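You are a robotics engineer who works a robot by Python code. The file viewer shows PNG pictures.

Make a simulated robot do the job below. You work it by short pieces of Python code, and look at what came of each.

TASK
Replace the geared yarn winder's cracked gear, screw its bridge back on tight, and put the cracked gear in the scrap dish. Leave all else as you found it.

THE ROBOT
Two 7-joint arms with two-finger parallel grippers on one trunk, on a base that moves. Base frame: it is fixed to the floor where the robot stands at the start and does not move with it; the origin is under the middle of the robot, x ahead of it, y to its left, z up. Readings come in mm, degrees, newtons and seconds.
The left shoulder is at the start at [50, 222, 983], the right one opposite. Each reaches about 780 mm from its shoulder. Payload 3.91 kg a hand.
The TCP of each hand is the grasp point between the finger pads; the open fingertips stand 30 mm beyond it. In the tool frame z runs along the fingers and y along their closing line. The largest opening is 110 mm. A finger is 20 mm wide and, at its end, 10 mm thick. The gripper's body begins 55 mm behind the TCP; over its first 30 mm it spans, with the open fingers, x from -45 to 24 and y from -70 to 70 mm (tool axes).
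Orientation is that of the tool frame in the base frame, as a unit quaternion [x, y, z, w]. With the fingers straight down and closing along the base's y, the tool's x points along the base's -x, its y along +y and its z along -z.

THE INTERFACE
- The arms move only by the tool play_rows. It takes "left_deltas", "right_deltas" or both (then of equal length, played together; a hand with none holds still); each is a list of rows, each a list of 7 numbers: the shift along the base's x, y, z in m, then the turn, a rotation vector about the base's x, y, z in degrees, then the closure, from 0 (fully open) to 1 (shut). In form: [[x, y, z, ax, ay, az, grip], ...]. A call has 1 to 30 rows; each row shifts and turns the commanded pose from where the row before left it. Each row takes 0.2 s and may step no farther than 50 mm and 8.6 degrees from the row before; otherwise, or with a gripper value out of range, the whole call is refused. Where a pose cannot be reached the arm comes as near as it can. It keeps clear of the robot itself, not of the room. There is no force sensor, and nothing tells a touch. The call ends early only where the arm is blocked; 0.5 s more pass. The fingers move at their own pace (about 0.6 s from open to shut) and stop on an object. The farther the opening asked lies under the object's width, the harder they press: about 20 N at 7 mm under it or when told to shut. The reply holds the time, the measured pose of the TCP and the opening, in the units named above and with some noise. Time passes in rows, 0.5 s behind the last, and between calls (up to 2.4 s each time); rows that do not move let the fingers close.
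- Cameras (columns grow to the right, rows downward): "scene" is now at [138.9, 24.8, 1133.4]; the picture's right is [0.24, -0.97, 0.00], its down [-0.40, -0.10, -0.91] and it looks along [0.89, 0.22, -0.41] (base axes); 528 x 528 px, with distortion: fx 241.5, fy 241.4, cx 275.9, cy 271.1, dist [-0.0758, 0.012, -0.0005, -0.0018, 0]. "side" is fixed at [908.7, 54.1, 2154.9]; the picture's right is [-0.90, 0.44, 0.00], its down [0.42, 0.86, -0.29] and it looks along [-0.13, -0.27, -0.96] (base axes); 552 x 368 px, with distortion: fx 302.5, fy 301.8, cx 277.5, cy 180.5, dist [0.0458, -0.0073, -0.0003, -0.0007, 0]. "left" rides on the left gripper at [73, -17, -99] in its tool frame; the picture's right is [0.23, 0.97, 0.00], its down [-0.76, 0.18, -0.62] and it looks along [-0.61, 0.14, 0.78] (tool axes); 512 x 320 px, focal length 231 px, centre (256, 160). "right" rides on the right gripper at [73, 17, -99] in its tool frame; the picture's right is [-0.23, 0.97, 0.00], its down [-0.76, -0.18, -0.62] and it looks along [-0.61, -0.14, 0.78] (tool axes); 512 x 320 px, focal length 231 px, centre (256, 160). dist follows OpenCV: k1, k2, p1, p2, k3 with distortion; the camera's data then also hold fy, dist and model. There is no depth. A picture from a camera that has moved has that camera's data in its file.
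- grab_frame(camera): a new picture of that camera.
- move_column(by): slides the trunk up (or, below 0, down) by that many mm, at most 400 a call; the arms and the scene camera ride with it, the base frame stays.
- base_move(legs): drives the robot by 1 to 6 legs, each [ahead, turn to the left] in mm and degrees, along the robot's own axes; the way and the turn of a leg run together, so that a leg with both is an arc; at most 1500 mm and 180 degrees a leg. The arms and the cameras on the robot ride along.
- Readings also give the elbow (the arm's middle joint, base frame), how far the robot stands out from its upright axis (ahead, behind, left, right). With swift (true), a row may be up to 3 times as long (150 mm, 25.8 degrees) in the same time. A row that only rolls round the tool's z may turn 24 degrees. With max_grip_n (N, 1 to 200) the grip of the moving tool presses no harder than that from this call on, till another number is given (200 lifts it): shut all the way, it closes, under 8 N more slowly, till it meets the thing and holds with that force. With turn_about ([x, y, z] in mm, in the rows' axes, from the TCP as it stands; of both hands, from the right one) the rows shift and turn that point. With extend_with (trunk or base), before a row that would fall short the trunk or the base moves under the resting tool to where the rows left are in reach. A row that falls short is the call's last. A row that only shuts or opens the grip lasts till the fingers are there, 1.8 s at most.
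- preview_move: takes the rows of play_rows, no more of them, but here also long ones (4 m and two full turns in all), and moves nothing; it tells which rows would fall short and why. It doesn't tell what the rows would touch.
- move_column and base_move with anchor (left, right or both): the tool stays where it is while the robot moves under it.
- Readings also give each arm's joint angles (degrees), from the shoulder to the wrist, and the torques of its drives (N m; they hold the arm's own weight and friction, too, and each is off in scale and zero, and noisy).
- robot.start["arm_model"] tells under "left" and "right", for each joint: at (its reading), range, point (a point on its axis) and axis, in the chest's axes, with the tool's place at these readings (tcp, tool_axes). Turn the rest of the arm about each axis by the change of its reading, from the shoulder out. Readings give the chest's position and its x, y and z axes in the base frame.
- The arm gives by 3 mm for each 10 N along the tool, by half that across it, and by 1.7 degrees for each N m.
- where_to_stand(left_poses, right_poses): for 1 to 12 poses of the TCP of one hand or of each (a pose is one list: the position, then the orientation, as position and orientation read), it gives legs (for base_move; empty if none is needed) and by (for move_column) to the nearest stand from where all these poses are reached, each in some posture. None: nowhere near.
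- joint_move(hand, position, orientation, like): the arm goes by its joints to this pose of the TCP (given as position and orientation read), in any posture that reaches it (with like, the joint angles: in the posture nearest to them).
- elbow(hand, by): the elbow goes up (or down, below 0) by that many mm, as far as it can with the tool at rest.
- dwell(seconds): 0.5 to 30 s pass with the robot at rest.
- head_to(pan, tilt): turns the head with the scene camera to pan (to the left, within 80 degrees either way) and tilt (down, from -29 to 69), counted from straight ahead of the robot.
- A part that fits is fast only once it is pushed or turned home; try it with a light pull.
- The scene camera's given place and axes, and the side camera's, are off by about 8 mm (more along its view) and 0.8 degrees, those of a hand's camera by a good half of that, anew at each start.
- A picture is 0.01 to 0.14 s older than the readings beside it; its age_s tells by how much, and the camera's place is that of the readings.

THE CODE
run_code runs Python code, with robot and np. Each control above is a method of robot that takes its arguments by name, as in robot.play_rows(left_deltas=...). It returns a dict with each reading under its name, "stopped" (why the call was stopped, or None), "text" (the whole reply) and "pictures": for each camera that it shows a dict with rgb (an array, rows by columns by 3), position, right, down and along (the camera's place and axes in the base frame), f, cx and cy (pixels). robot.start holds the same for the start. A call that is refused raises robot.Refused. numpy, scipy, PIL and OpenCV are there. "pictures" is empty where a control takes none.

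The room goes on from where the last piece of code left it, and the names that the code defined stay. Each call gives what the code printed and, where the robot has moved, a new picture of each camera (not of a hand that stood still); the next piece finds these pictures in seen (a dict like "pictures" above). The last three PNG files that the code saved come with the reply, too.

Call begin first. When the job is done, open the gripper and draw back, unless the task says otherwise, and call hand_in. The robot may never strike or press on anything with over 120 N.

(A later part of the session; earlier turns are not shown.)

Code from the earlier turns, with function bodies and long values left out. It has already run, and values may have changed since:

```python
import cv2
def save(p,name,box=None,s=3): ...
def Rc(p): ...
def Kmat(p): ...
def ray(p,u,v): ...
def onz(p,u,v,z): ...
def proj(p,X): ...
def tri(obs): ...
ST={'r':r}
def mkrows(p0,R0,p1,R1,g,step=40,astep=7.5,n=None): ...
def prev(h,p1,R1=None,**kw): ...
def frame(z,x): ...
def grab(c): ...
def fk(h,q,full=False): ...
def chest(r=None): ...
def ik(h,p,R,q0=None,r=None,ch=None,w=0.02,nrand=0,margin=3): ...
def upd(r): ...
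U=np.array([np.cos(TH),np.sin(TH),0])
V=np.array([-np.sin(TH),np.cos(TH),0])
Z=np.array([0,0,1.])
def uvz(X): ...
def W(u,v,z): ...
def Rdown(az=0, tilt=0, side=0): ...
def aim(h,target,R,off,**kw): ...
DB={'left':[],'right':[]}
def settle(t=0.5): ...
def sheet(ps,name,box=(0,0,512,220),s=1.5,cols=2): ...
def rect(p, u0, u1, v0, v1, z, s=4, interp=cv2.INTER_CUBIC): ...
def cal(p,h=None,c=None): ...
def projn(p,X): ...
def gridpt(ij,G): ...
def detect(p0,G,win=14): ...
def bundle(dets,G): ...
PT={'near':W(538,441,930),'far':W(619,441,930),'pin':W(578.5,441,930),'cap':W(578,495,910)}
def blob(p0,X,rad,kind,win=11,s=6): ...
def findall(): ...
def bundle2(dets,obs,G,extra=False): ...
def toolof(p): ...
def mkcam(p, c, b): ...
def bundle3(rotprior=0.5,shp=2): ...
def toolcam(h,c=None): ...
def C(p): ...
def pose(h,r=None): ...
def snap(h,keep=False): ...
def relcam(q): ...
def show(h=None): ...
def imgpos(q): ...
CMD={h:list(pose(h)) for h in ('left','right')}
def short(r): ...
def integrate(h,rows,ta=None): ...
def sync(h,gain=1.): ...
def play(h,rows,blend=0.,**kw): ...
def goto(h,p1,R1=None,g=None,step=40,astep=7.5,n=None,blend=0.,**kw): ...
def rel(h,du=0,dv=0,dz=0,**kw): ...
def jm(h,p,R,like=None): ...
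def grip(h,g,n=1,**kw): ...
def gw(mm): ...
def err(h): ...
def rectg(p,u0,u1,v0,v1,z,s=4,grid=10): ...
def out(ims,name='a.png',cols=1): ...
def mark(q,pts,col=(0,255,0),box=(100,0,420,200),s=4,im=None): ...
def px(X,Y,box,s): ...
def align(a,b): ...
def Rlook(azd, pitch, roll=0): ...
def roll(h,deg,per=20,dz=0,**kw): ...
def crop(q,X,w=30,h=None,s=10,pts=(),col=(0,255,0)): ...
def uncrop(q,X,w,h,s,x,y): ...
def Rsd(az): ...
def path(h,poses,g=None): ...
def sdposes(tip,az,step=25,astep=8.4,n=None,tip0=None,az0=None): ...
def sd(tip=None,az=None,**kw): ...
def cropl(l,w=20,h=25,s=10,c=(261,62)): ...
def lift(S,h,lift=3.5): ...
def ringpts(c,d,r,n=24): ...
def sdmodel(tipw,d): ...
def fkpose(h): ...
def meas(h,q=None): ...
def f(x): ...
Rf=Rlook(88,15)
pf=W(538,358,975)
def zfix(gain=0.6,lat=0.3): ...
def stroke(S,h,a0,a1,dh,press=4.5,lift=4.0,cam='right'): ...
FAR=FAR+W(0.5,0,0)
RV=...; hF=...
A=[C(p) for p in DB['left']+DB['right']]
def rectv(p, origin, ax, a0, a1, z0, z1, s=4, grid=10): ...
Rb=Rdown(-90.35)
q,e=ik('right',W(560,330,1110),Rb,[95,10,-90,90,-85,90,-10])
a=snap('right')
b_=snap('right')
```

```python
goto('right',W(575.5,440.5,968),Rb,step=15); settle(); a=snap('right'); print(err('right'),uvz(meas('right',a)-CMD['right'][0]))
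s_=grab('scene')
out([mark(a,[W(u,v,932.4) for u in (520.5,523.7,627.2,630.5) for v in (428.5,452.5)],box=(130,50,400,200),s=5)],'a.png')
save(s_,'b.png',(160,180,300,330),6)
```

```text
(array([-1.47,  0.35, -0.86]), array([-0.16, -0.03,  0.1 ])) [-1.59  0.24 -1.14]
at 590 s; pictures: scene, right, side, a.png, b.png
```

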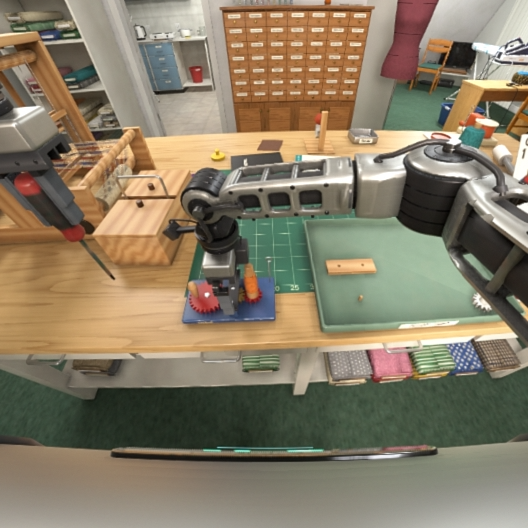

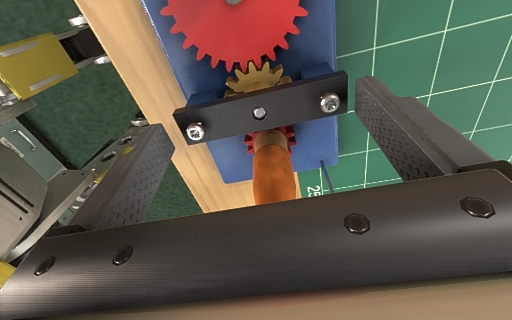

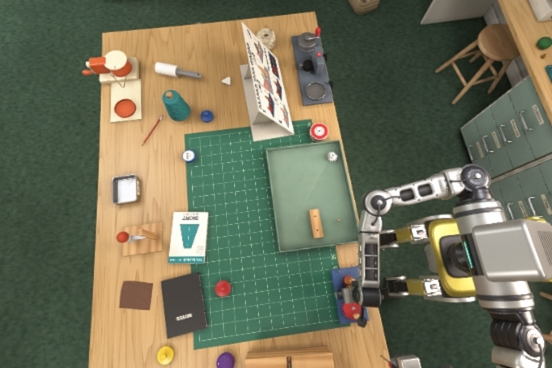

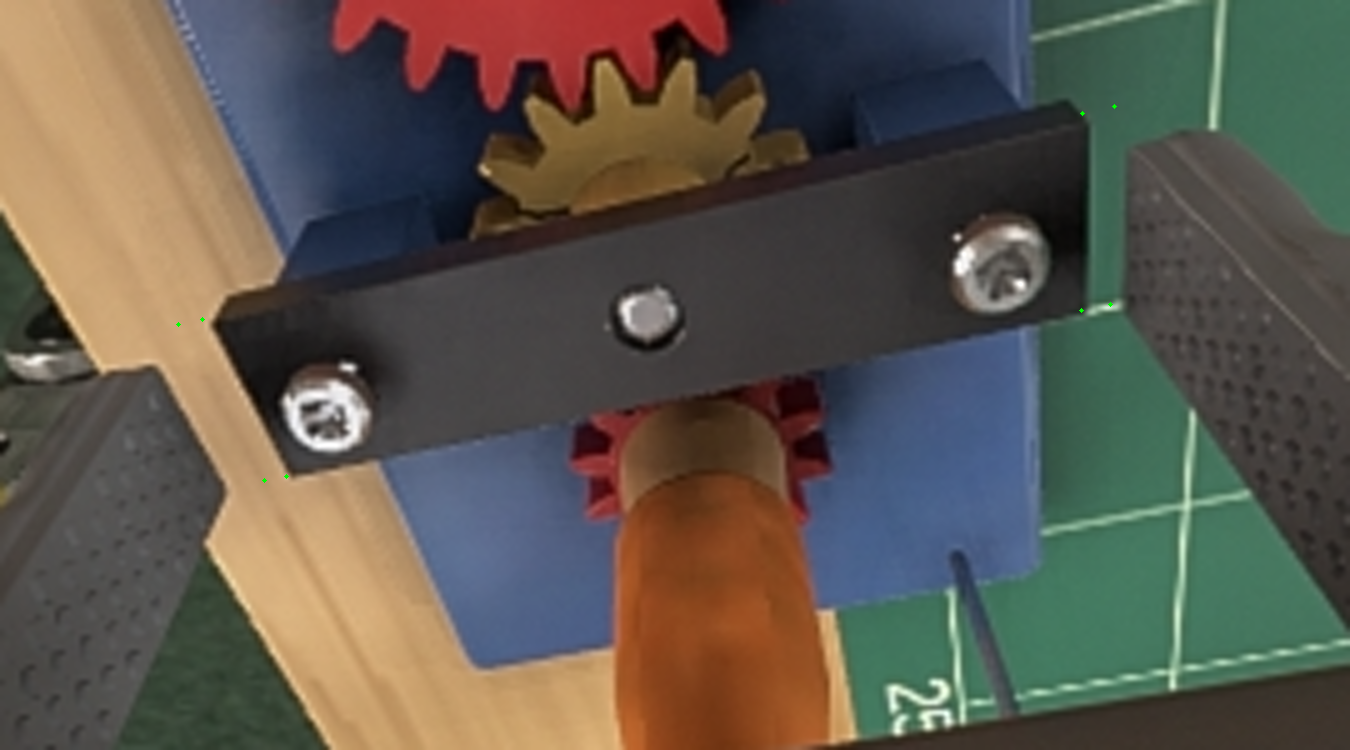

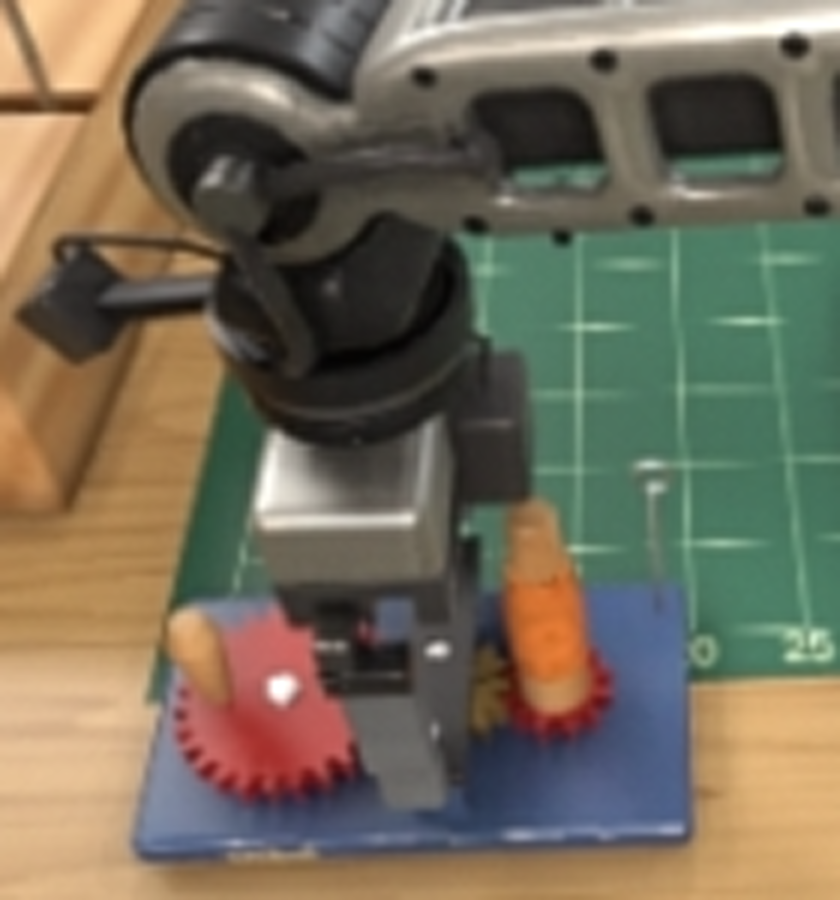

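```python
def totool(h,uv,zt):
    c=toolcam(h); o,d=ray(c,*uv); return o+d*(zt-o[2])/d[2]
bx=(130,50)
cs=[totool('right',px(x,y,bx,5),34.8) for x,y in [(213,325),(292,476),(1088,124),(1088,312)]]
print(np.array(cs),np.mean(cs,0),totool('right',px(648,318,bx,5),34.8))
cen=np.mean(cs,0); dd=CMD['right'][1].apply([cen[0],cen[1],0]); print(uvz(dd))
goto('right',CMD['right'][0]+dd); goto('right',CMD['right'][0]-Z*12.5,step=6); settle(); a=snap('right'); print(uvz(meas('right',a)),ST['r']['right_joint torques'])
out([mark(a,[],box=(130,50,400,200),s=5)],'a.png')
```

```text
[[ 10.33 -49.6   34.8 ]
 [-12.93 -49.57  34.8 ]
 [ 10.52  54.17  34.8 ]
 [-12.78  54.39  34.8 ]] [-1.21  2.35 34.8 ] [-1.13  2.31 34.8 ]
[ 2.34 -1.23 -0.  ]
[577.81 439.58 955.64] [13.14, 0.58, 4.75, 1.27, -0.06, -0.06, 0.02]
at 592 s; pictures: scene, right, side, a.png
```

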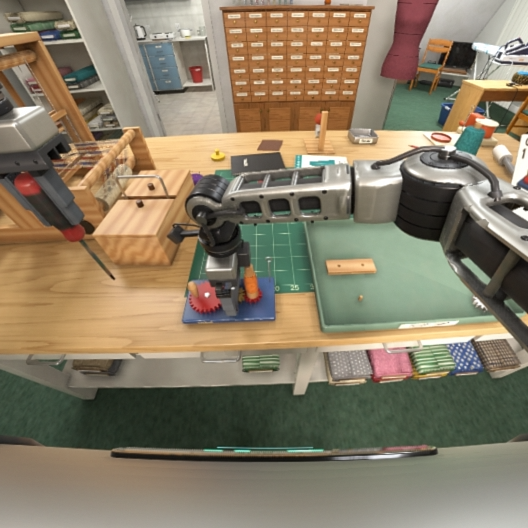

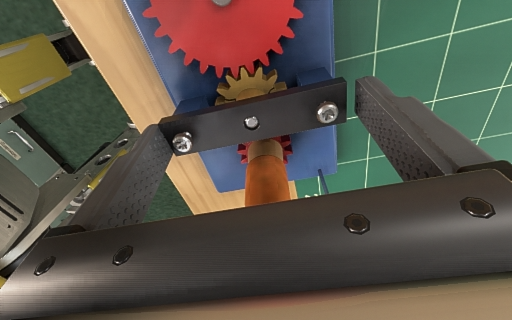

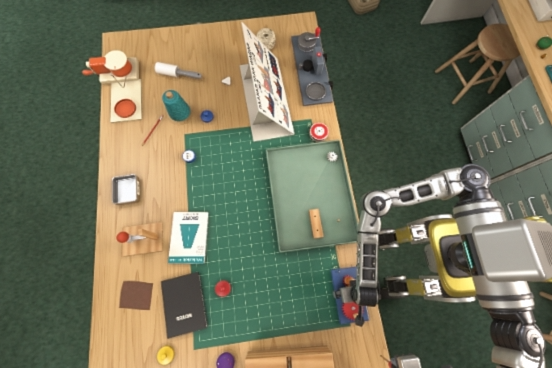

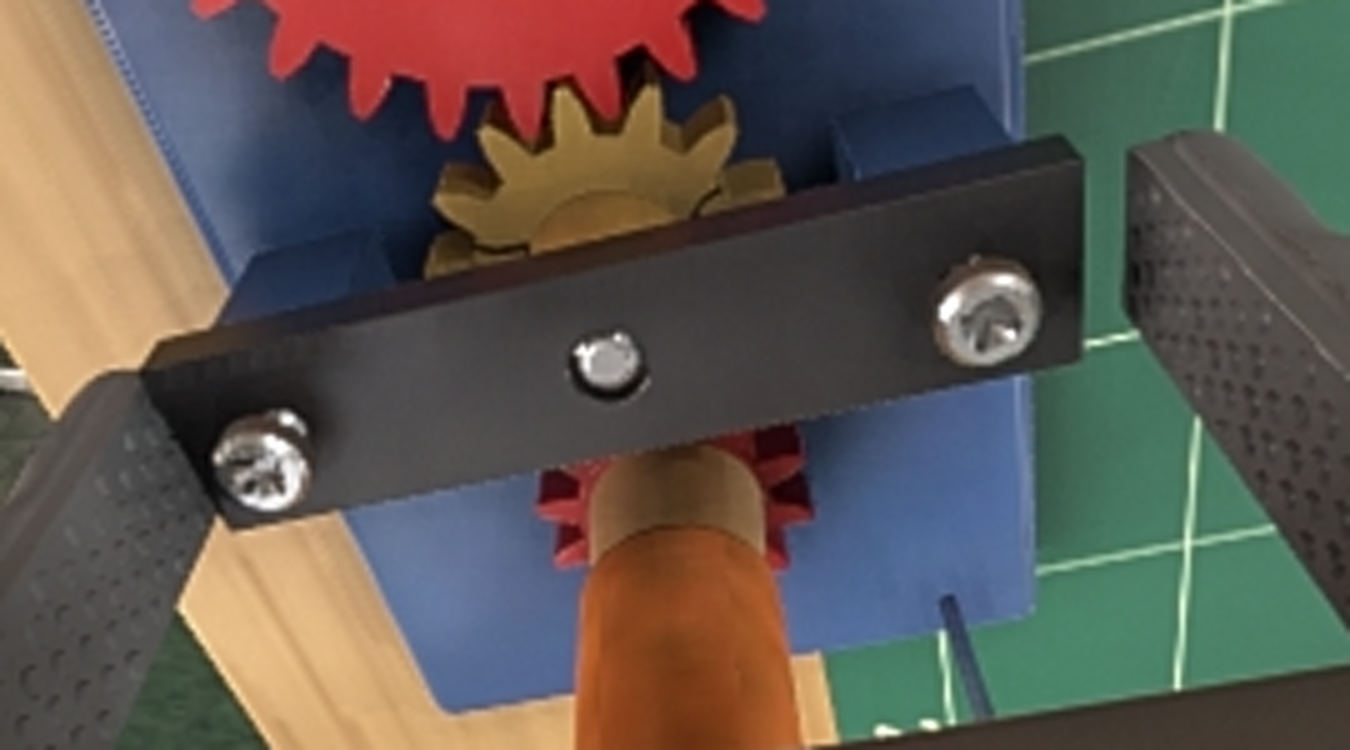

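```python
cs=[totool('right',px(x,y,bx,5),23.2) for x,y in [(140,372),(228,530),(1083,160),(1081,360)]]
print(np.array(cs),np.mean(cs,0))
cen=np.mean(cs,0); goto('right',CMD['right'][0]+CMD['right'][1].apply([0,cen[1]*0.8,0]))
a0=snap('right')
grip('right',gw(95)); r=grip('right',gw(95),2); print(r['right_opening'],r['right_joint torques'])
B0=snap('right'); BRG=(CMD['right'][0].copy(),CMD['right'][1]); print(uvz(meas('right',B0)),uvz(BRG[0]))
r=rel('right',dz=3,step=1); B1=snap('right'); print(uvz(meas('right',B1)),r['right_joint torques'],r['right_opening'])
out([mark(q,[],box=(130,30,400,200),s=3) for q in (a0,B0,B1)],'a.png',cols=2)
```

```text
[[ 11.72 -54.45  23.2 ]
 [-11.77 -54.95  23.2 ]
 [ 11.85  50.22  23.2 ]
 [-11.74  50.17  23.2 ]] [ 0.02 -2.25 23.2 ]
103.8 [12.81, 0.3, 4.9, 0.84, -0.01, -0.01, -0.04]
[576.05 439.91 956.23] [576.04 439.28 955.5 ]
[575.58 439.24 957.63] [13.61, 0.75, 5.41, 1.29, -0.07, 0.0, 0.02] 103.8
at 595 s; pictures: scene, right, side, a.png
```

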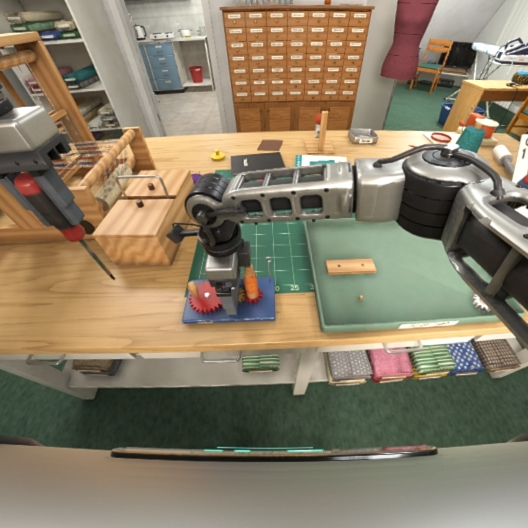

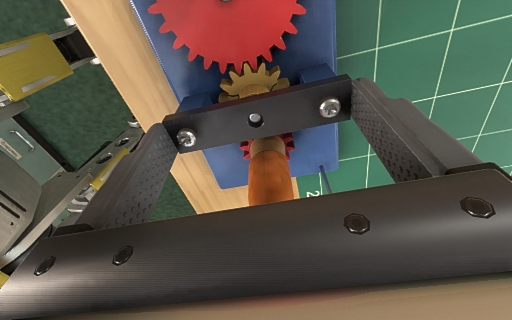

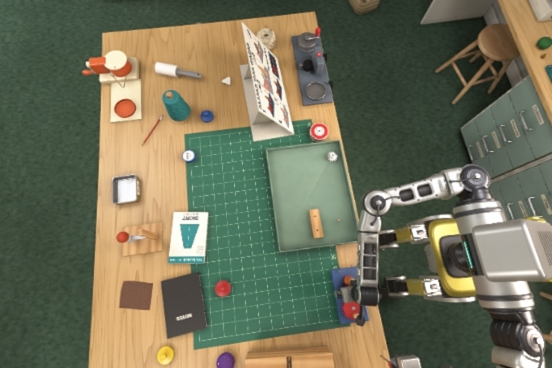

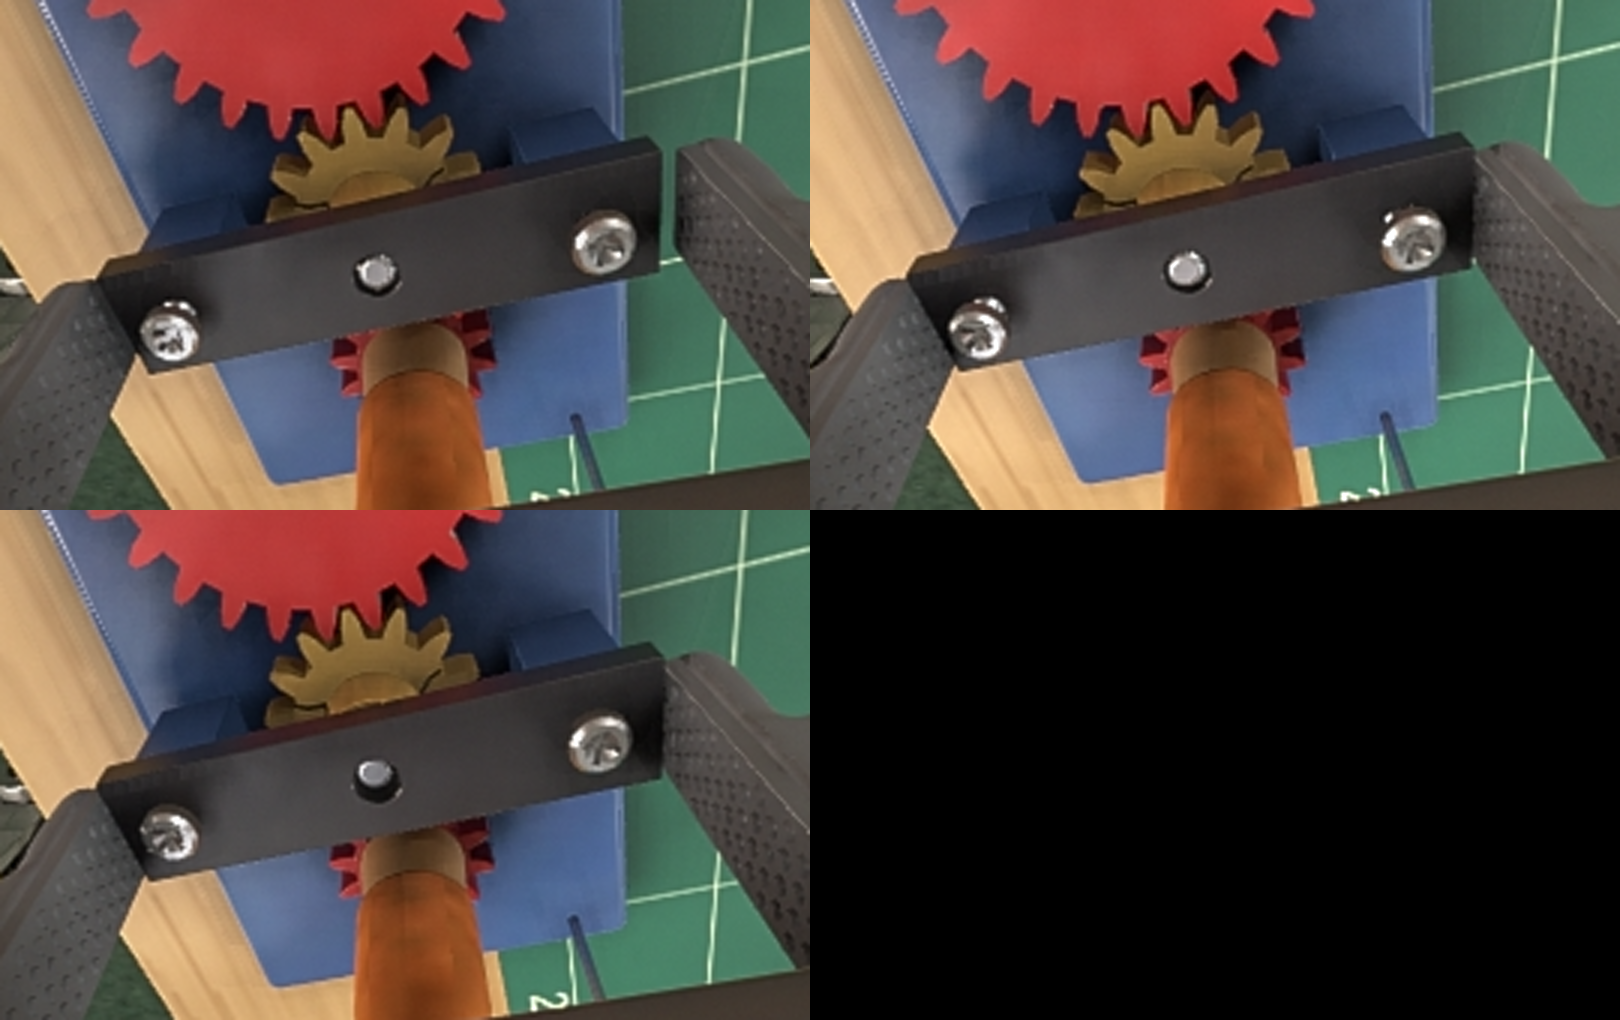

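```python
r=rel('right',dz=4,step=1); B2=snap('right'); print(uvz(meas('right',B2)),r['right_joint torques'],r['right_opening'])
r=rel('right',dz=4,step=1); B3=snap('right'); print(uvz(meas('right',B3)),r['right_joint torques'],r['right_opening'])
out([mark(q,[PT['cap'],W(575.5,441,909)+V*22],box=(130,0,400,200),s=3) for q in (B0,B1,B2,B3)],'a.png',cols=2)
```

```text
[575.6  438.83 961.16] [13.99, 0.84, 5.93, -0.02, -0.58, -0.05, -0.01] 103.8
[576.08 437.8  964.62] [13.84, 0.47, 5.63, 0.81, 0.02, 0.03, -0.01] 103.8
at 597 s; pictures: scene, right, side, a.png
```

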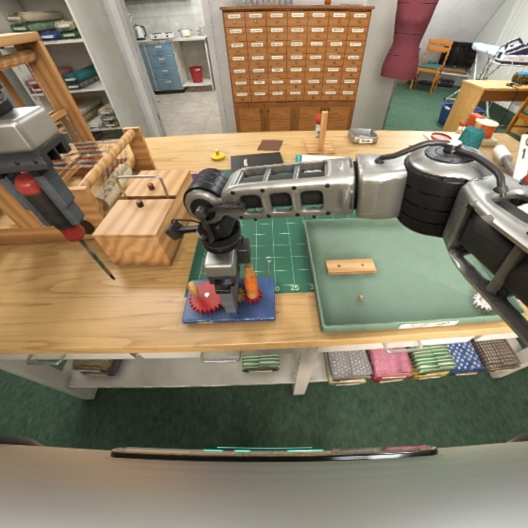

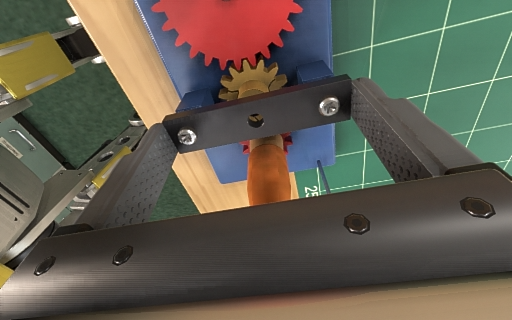

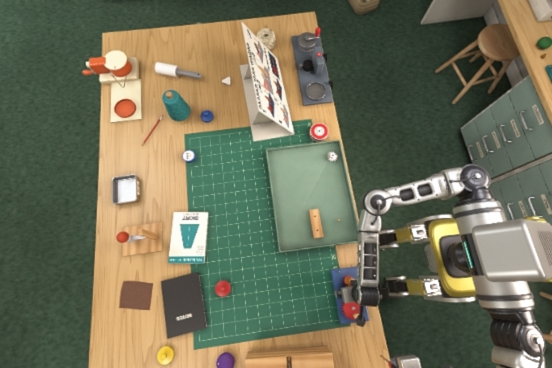

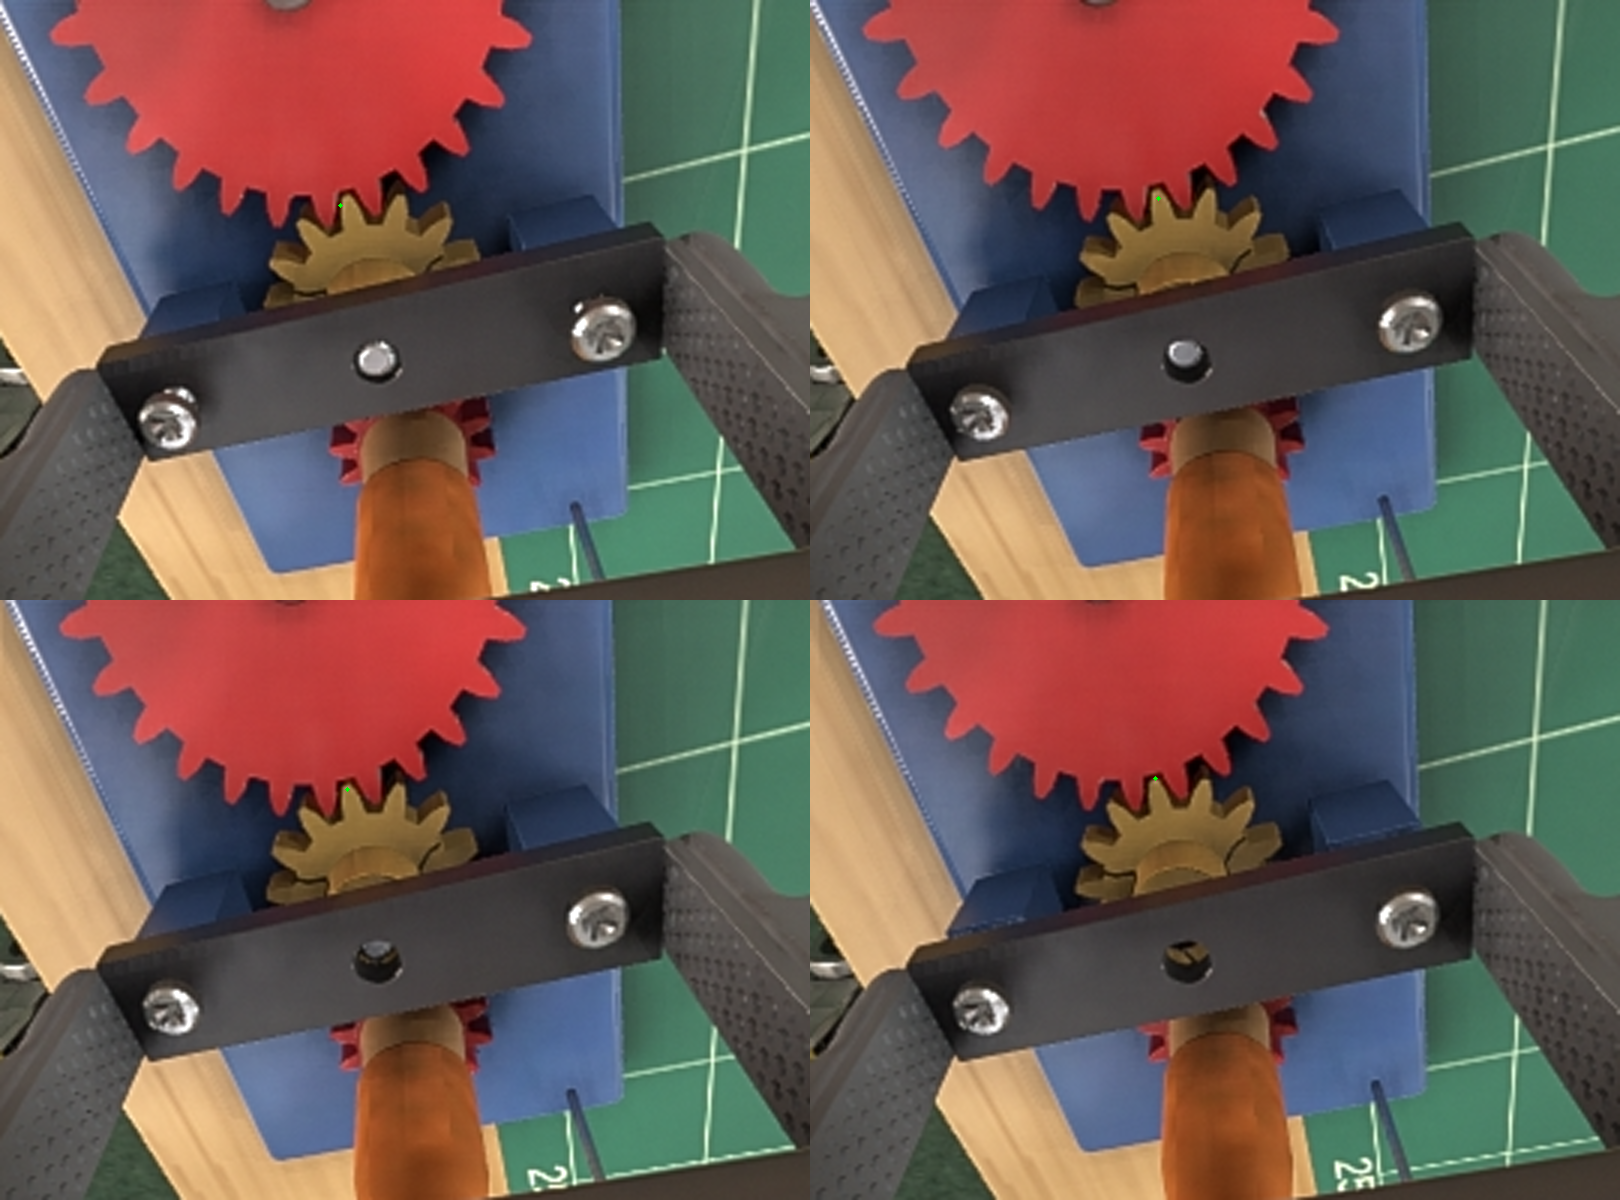

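```python
r=rel('right',dz=14,step=5); B4=snap('right')
rel('right',dz=90,step=20,blend=0.2)
goto('right',W(660,20,1070),step=30,blend=0.3)
goto('right',W(660,20,935),step=25,blend=0.3); a=snap('right'); print(uvz(meas('right',a)),ST['r']['right_joint angles'])
goto('right',W(660,20,921),step=5); b_=snap('right'); print(uvz(meas('right',b_)),ST['r']['right_joint torques'])
goto('right',W(660,20,917),step=2); c_=snap('right'); print(uvz(meas('right',c_)),ST['r']['right_joint torques'])
out([mark(q,[],box=(130,0,400,200),s=3) for q in (B4,a,b_,c_)],'a.png',cols=2)
```

```text
[661.15  19.92 934.61] [79.5, 50.5, -94.5, 78.2, -94.2, 76.3, -63.2]
[660.92  20.49 922.59] [12.9, 2.46, 5.07, 1.02, -0.06, -0.12, 0.0]
[660.85  20.19 916.49] [13.01, 2.98, 5.05, 1.41, -0.1, -0.11, 0.05]
at 607 s; pictures: scene, right, side, a.png
```

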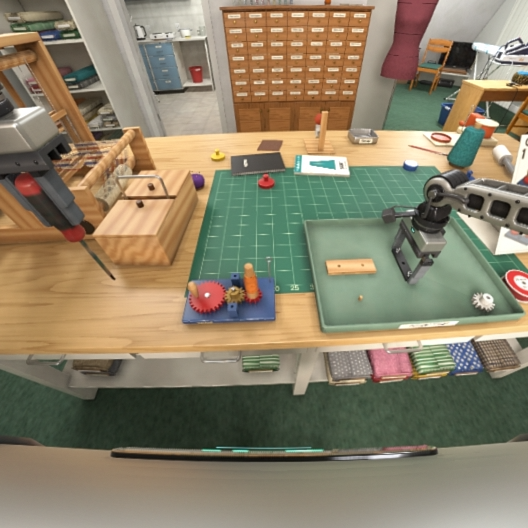

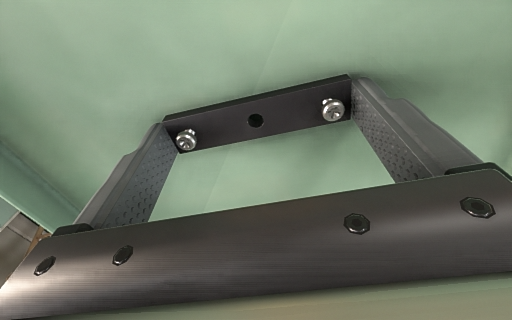

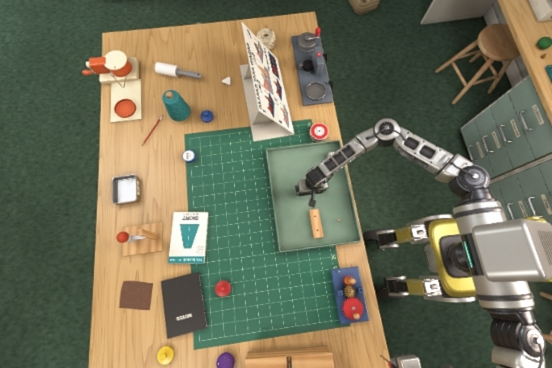

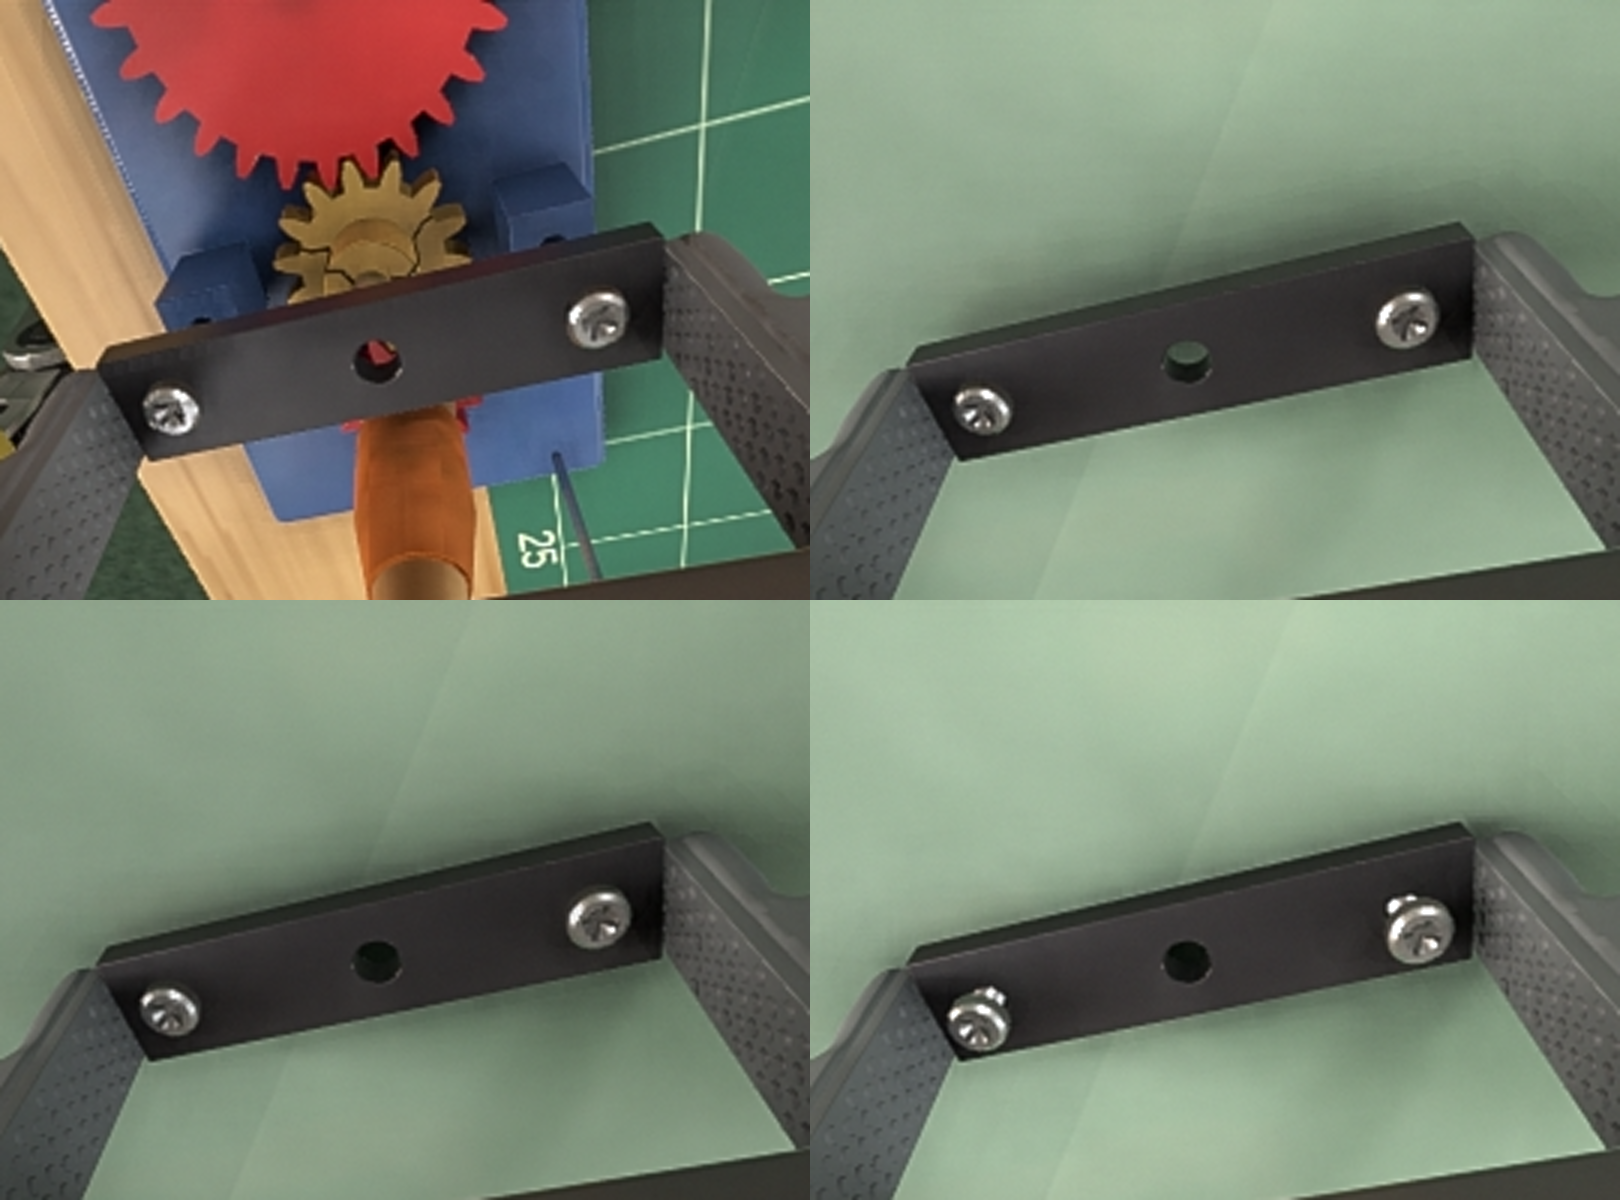

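```python
goto('right',W(660,20,915.3),step=1); a=snap('right'); print(uvz(meas('right',a)),ST['r']['right_joint torques'])
goto('right',W(660,20,914.0),step=1); b_=snap('right'); print(uvz(meas('right',b_)),ST['r']['right_joint torques'])
out([mark(q,[],box=(130,50,400,180),s=4) for q in (c_,a,b_)],'a.png')
```

```text
[660.39  20.32 916.32] [11.9, 2.32, 4.37, 0.89, 0.02, 0.09, -0.01]
[660.45  20.28 916.33] [11.46, 1.79, 4.36, 0.68, -0.07, -0.13, -0.03]
at 608 s; pictures: scene, side, a.png
```

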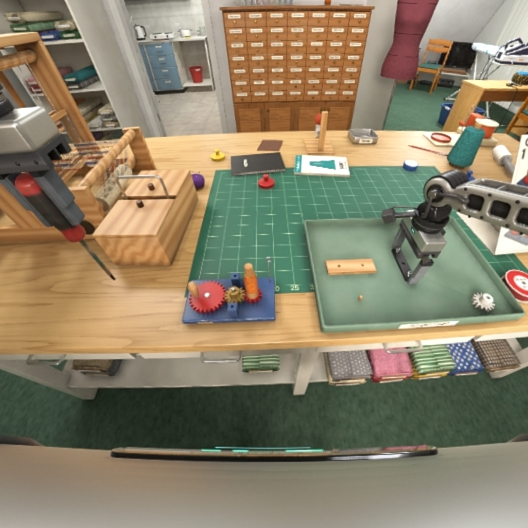

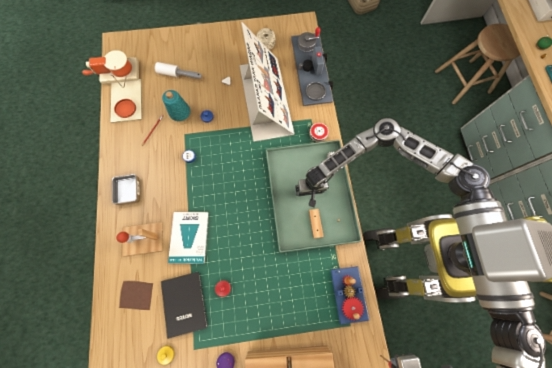

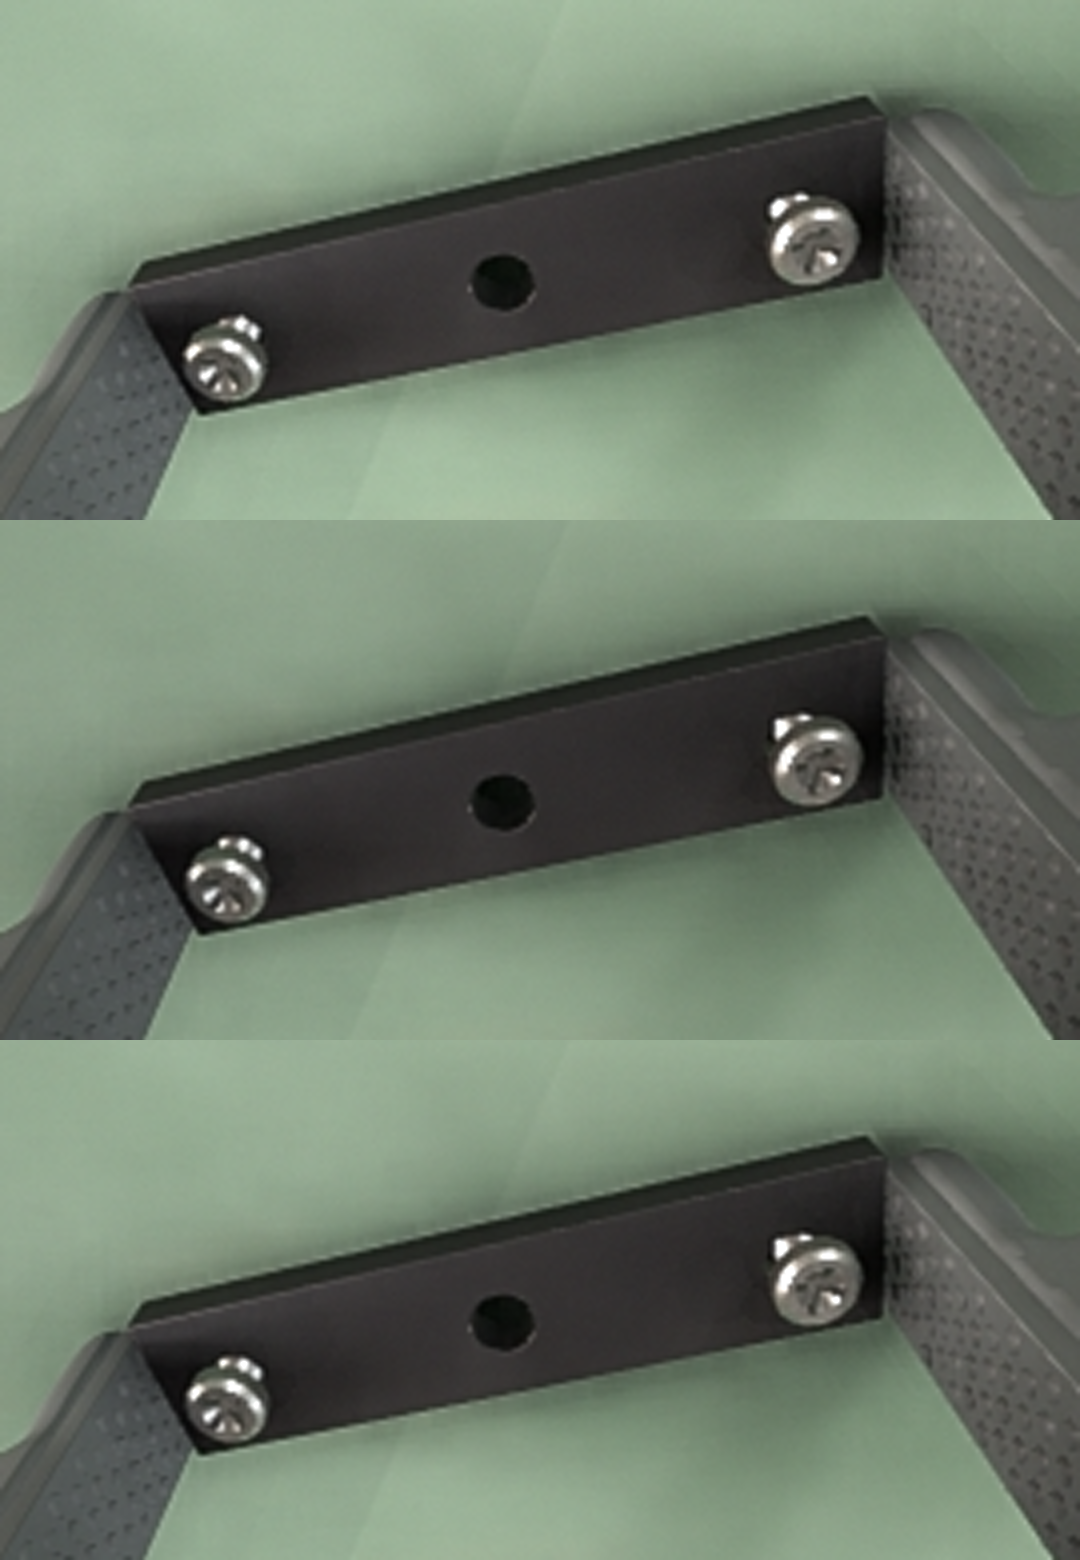

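```python
goto('right',W(660,20,916.2)); BRT=(CMD['right'][0].copy(),CMD['right'][1])
grip('right',0); grip('right',0,1); a=snap('right')
rel('right',dz=25,step=8); b_=snap('right')
rel('right',dz=130,step=40,blend=0.3)
goto('right',W(575.5,440.5,1070),blend=0.3); settle(); G1=snap('right')
goto('right',W(575.5,440.5,1000),step=25,blend=0.3); settle(); G2=snap('right')
out([mark(q,[],box=(130,30,400,180),s=3) for q in (a,b_)],'a.png',cols=2)
out([rectg(q,520,630,390,490,909,7) for q in (G1,G2)],'b.png',cols=2)
```

```text
at 617 s; pictures: scene, right, side, a.png, b.png
```

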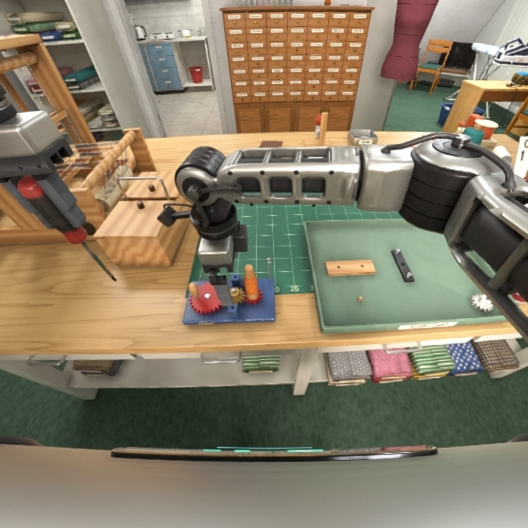

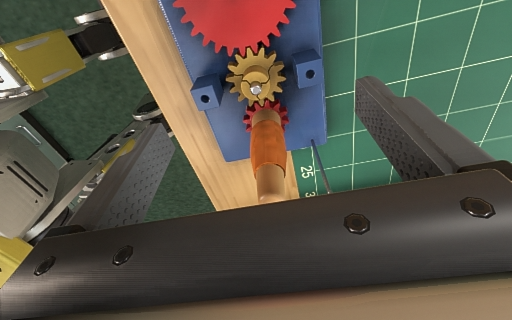

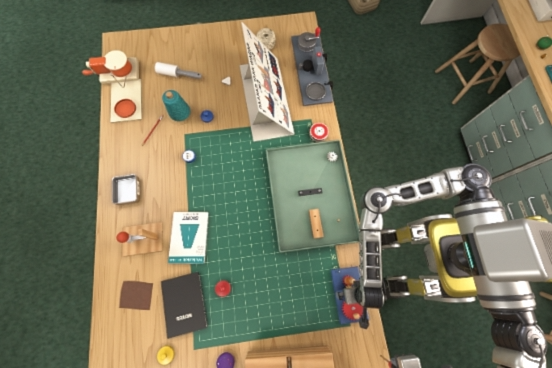

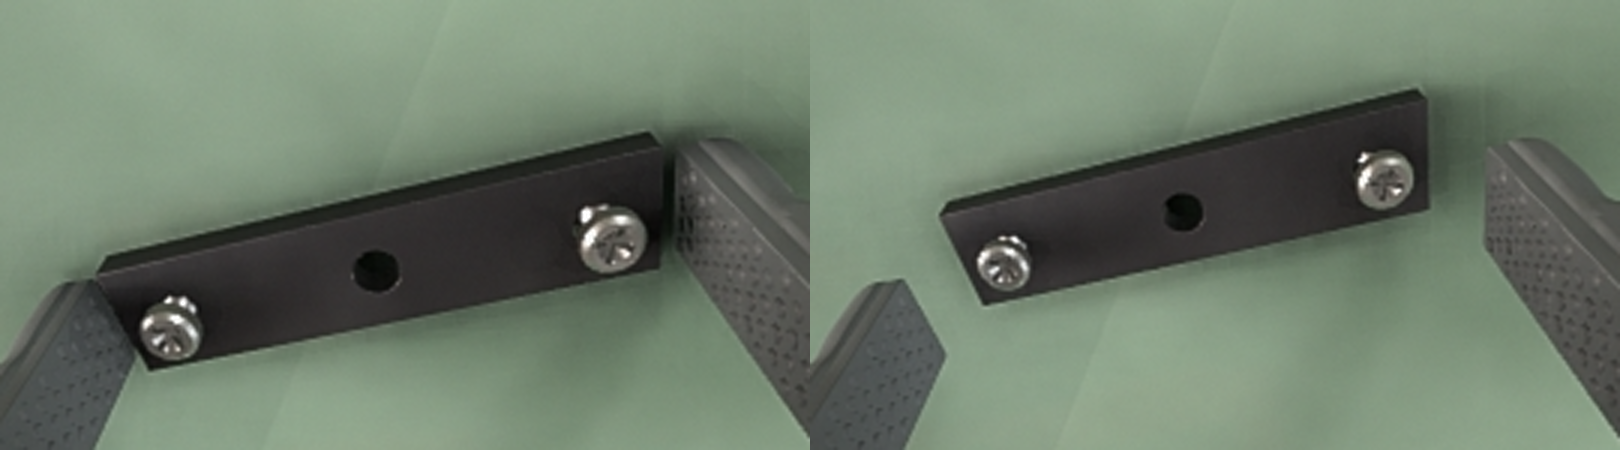

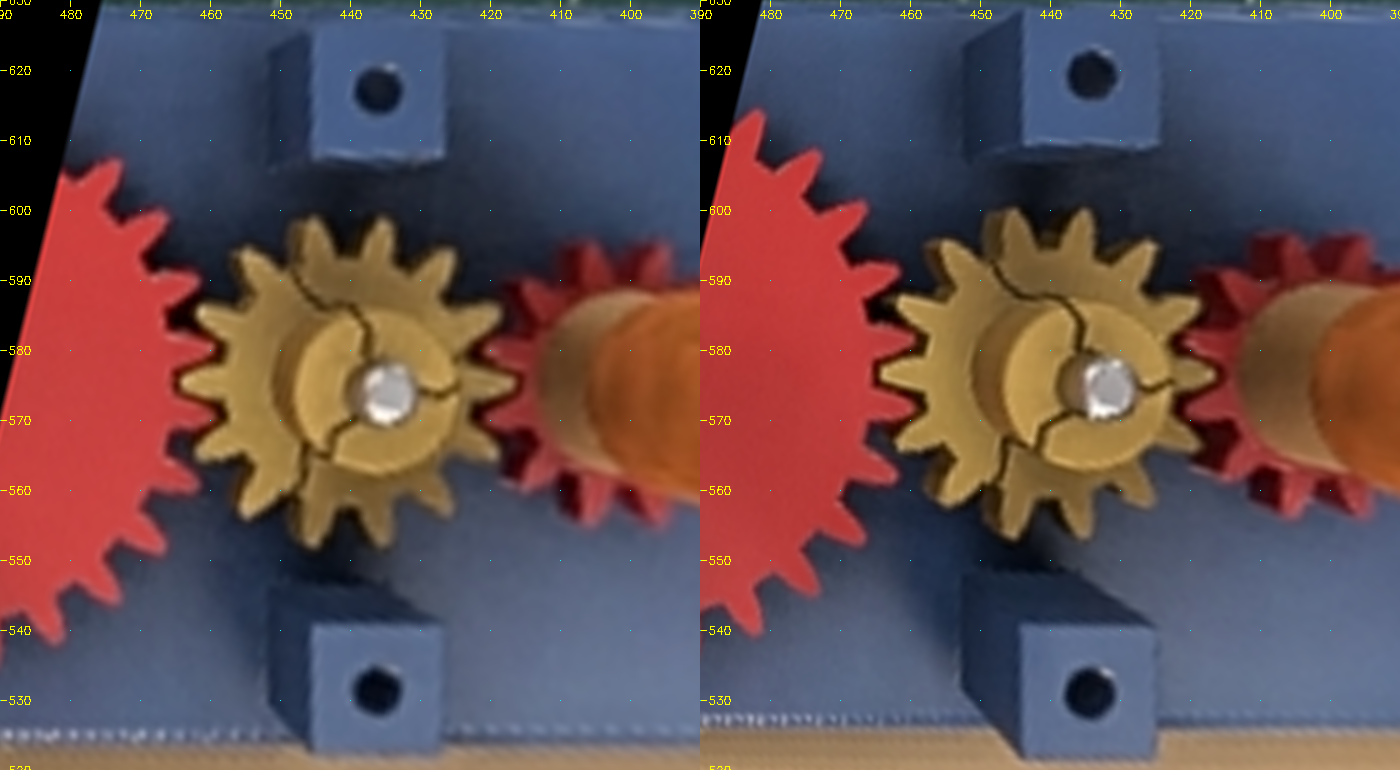

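```python
Rgear=Rdown(-90.35,6)
PINc=W(575.6,440.3,0)
def gearpose(c,ztip,R=None):
    R=R or Rgear
    # pad point 6 mm behind the fingertips lies on the gear's axis
    return np.array([c[0],c[1],ztip+6])-R.apply([0,0,24])
goto('right',gearpose(PINc,950),Rgear,g=gw(34),step=20,blend=0.2); settle(); a=snap('right')
goto('right',gearpose(PINc,930),Rgear,step=10); settle(); b_=snap('right'); show('right'); print(uvz(meas('right',b_)-CMD['right'][0]))
def hubmarks(c,z,r): return [np.array([c[0],c[1],z])+r*(np.cos(t)*U+np.sin(t)*V) for t in np.linspace(0,2*np.pi,16,endpoint=False)]
out([mark(q,hubmarks(PINc,925,11)+hubmarks(PINc,932.2,3),box=(180,40,340,180),s=5) for q in (a,b_)],'a.png',cols=2)
save(grab('scene'),'b.png',(160,180,300,330),6)
```

```text
right [574.76 442.46 959.14] x [0.007, 0.995, -0.096] z [-0.003, -0.096, -0.995] open 34.2 q [82.7, -7.8, -98.3, 71.6, -95.6, 86.3, -11.2]
[-0.28 -0.08 -0.69]
at 619 s; pictures: scene, right, side, a.png, b.png
```

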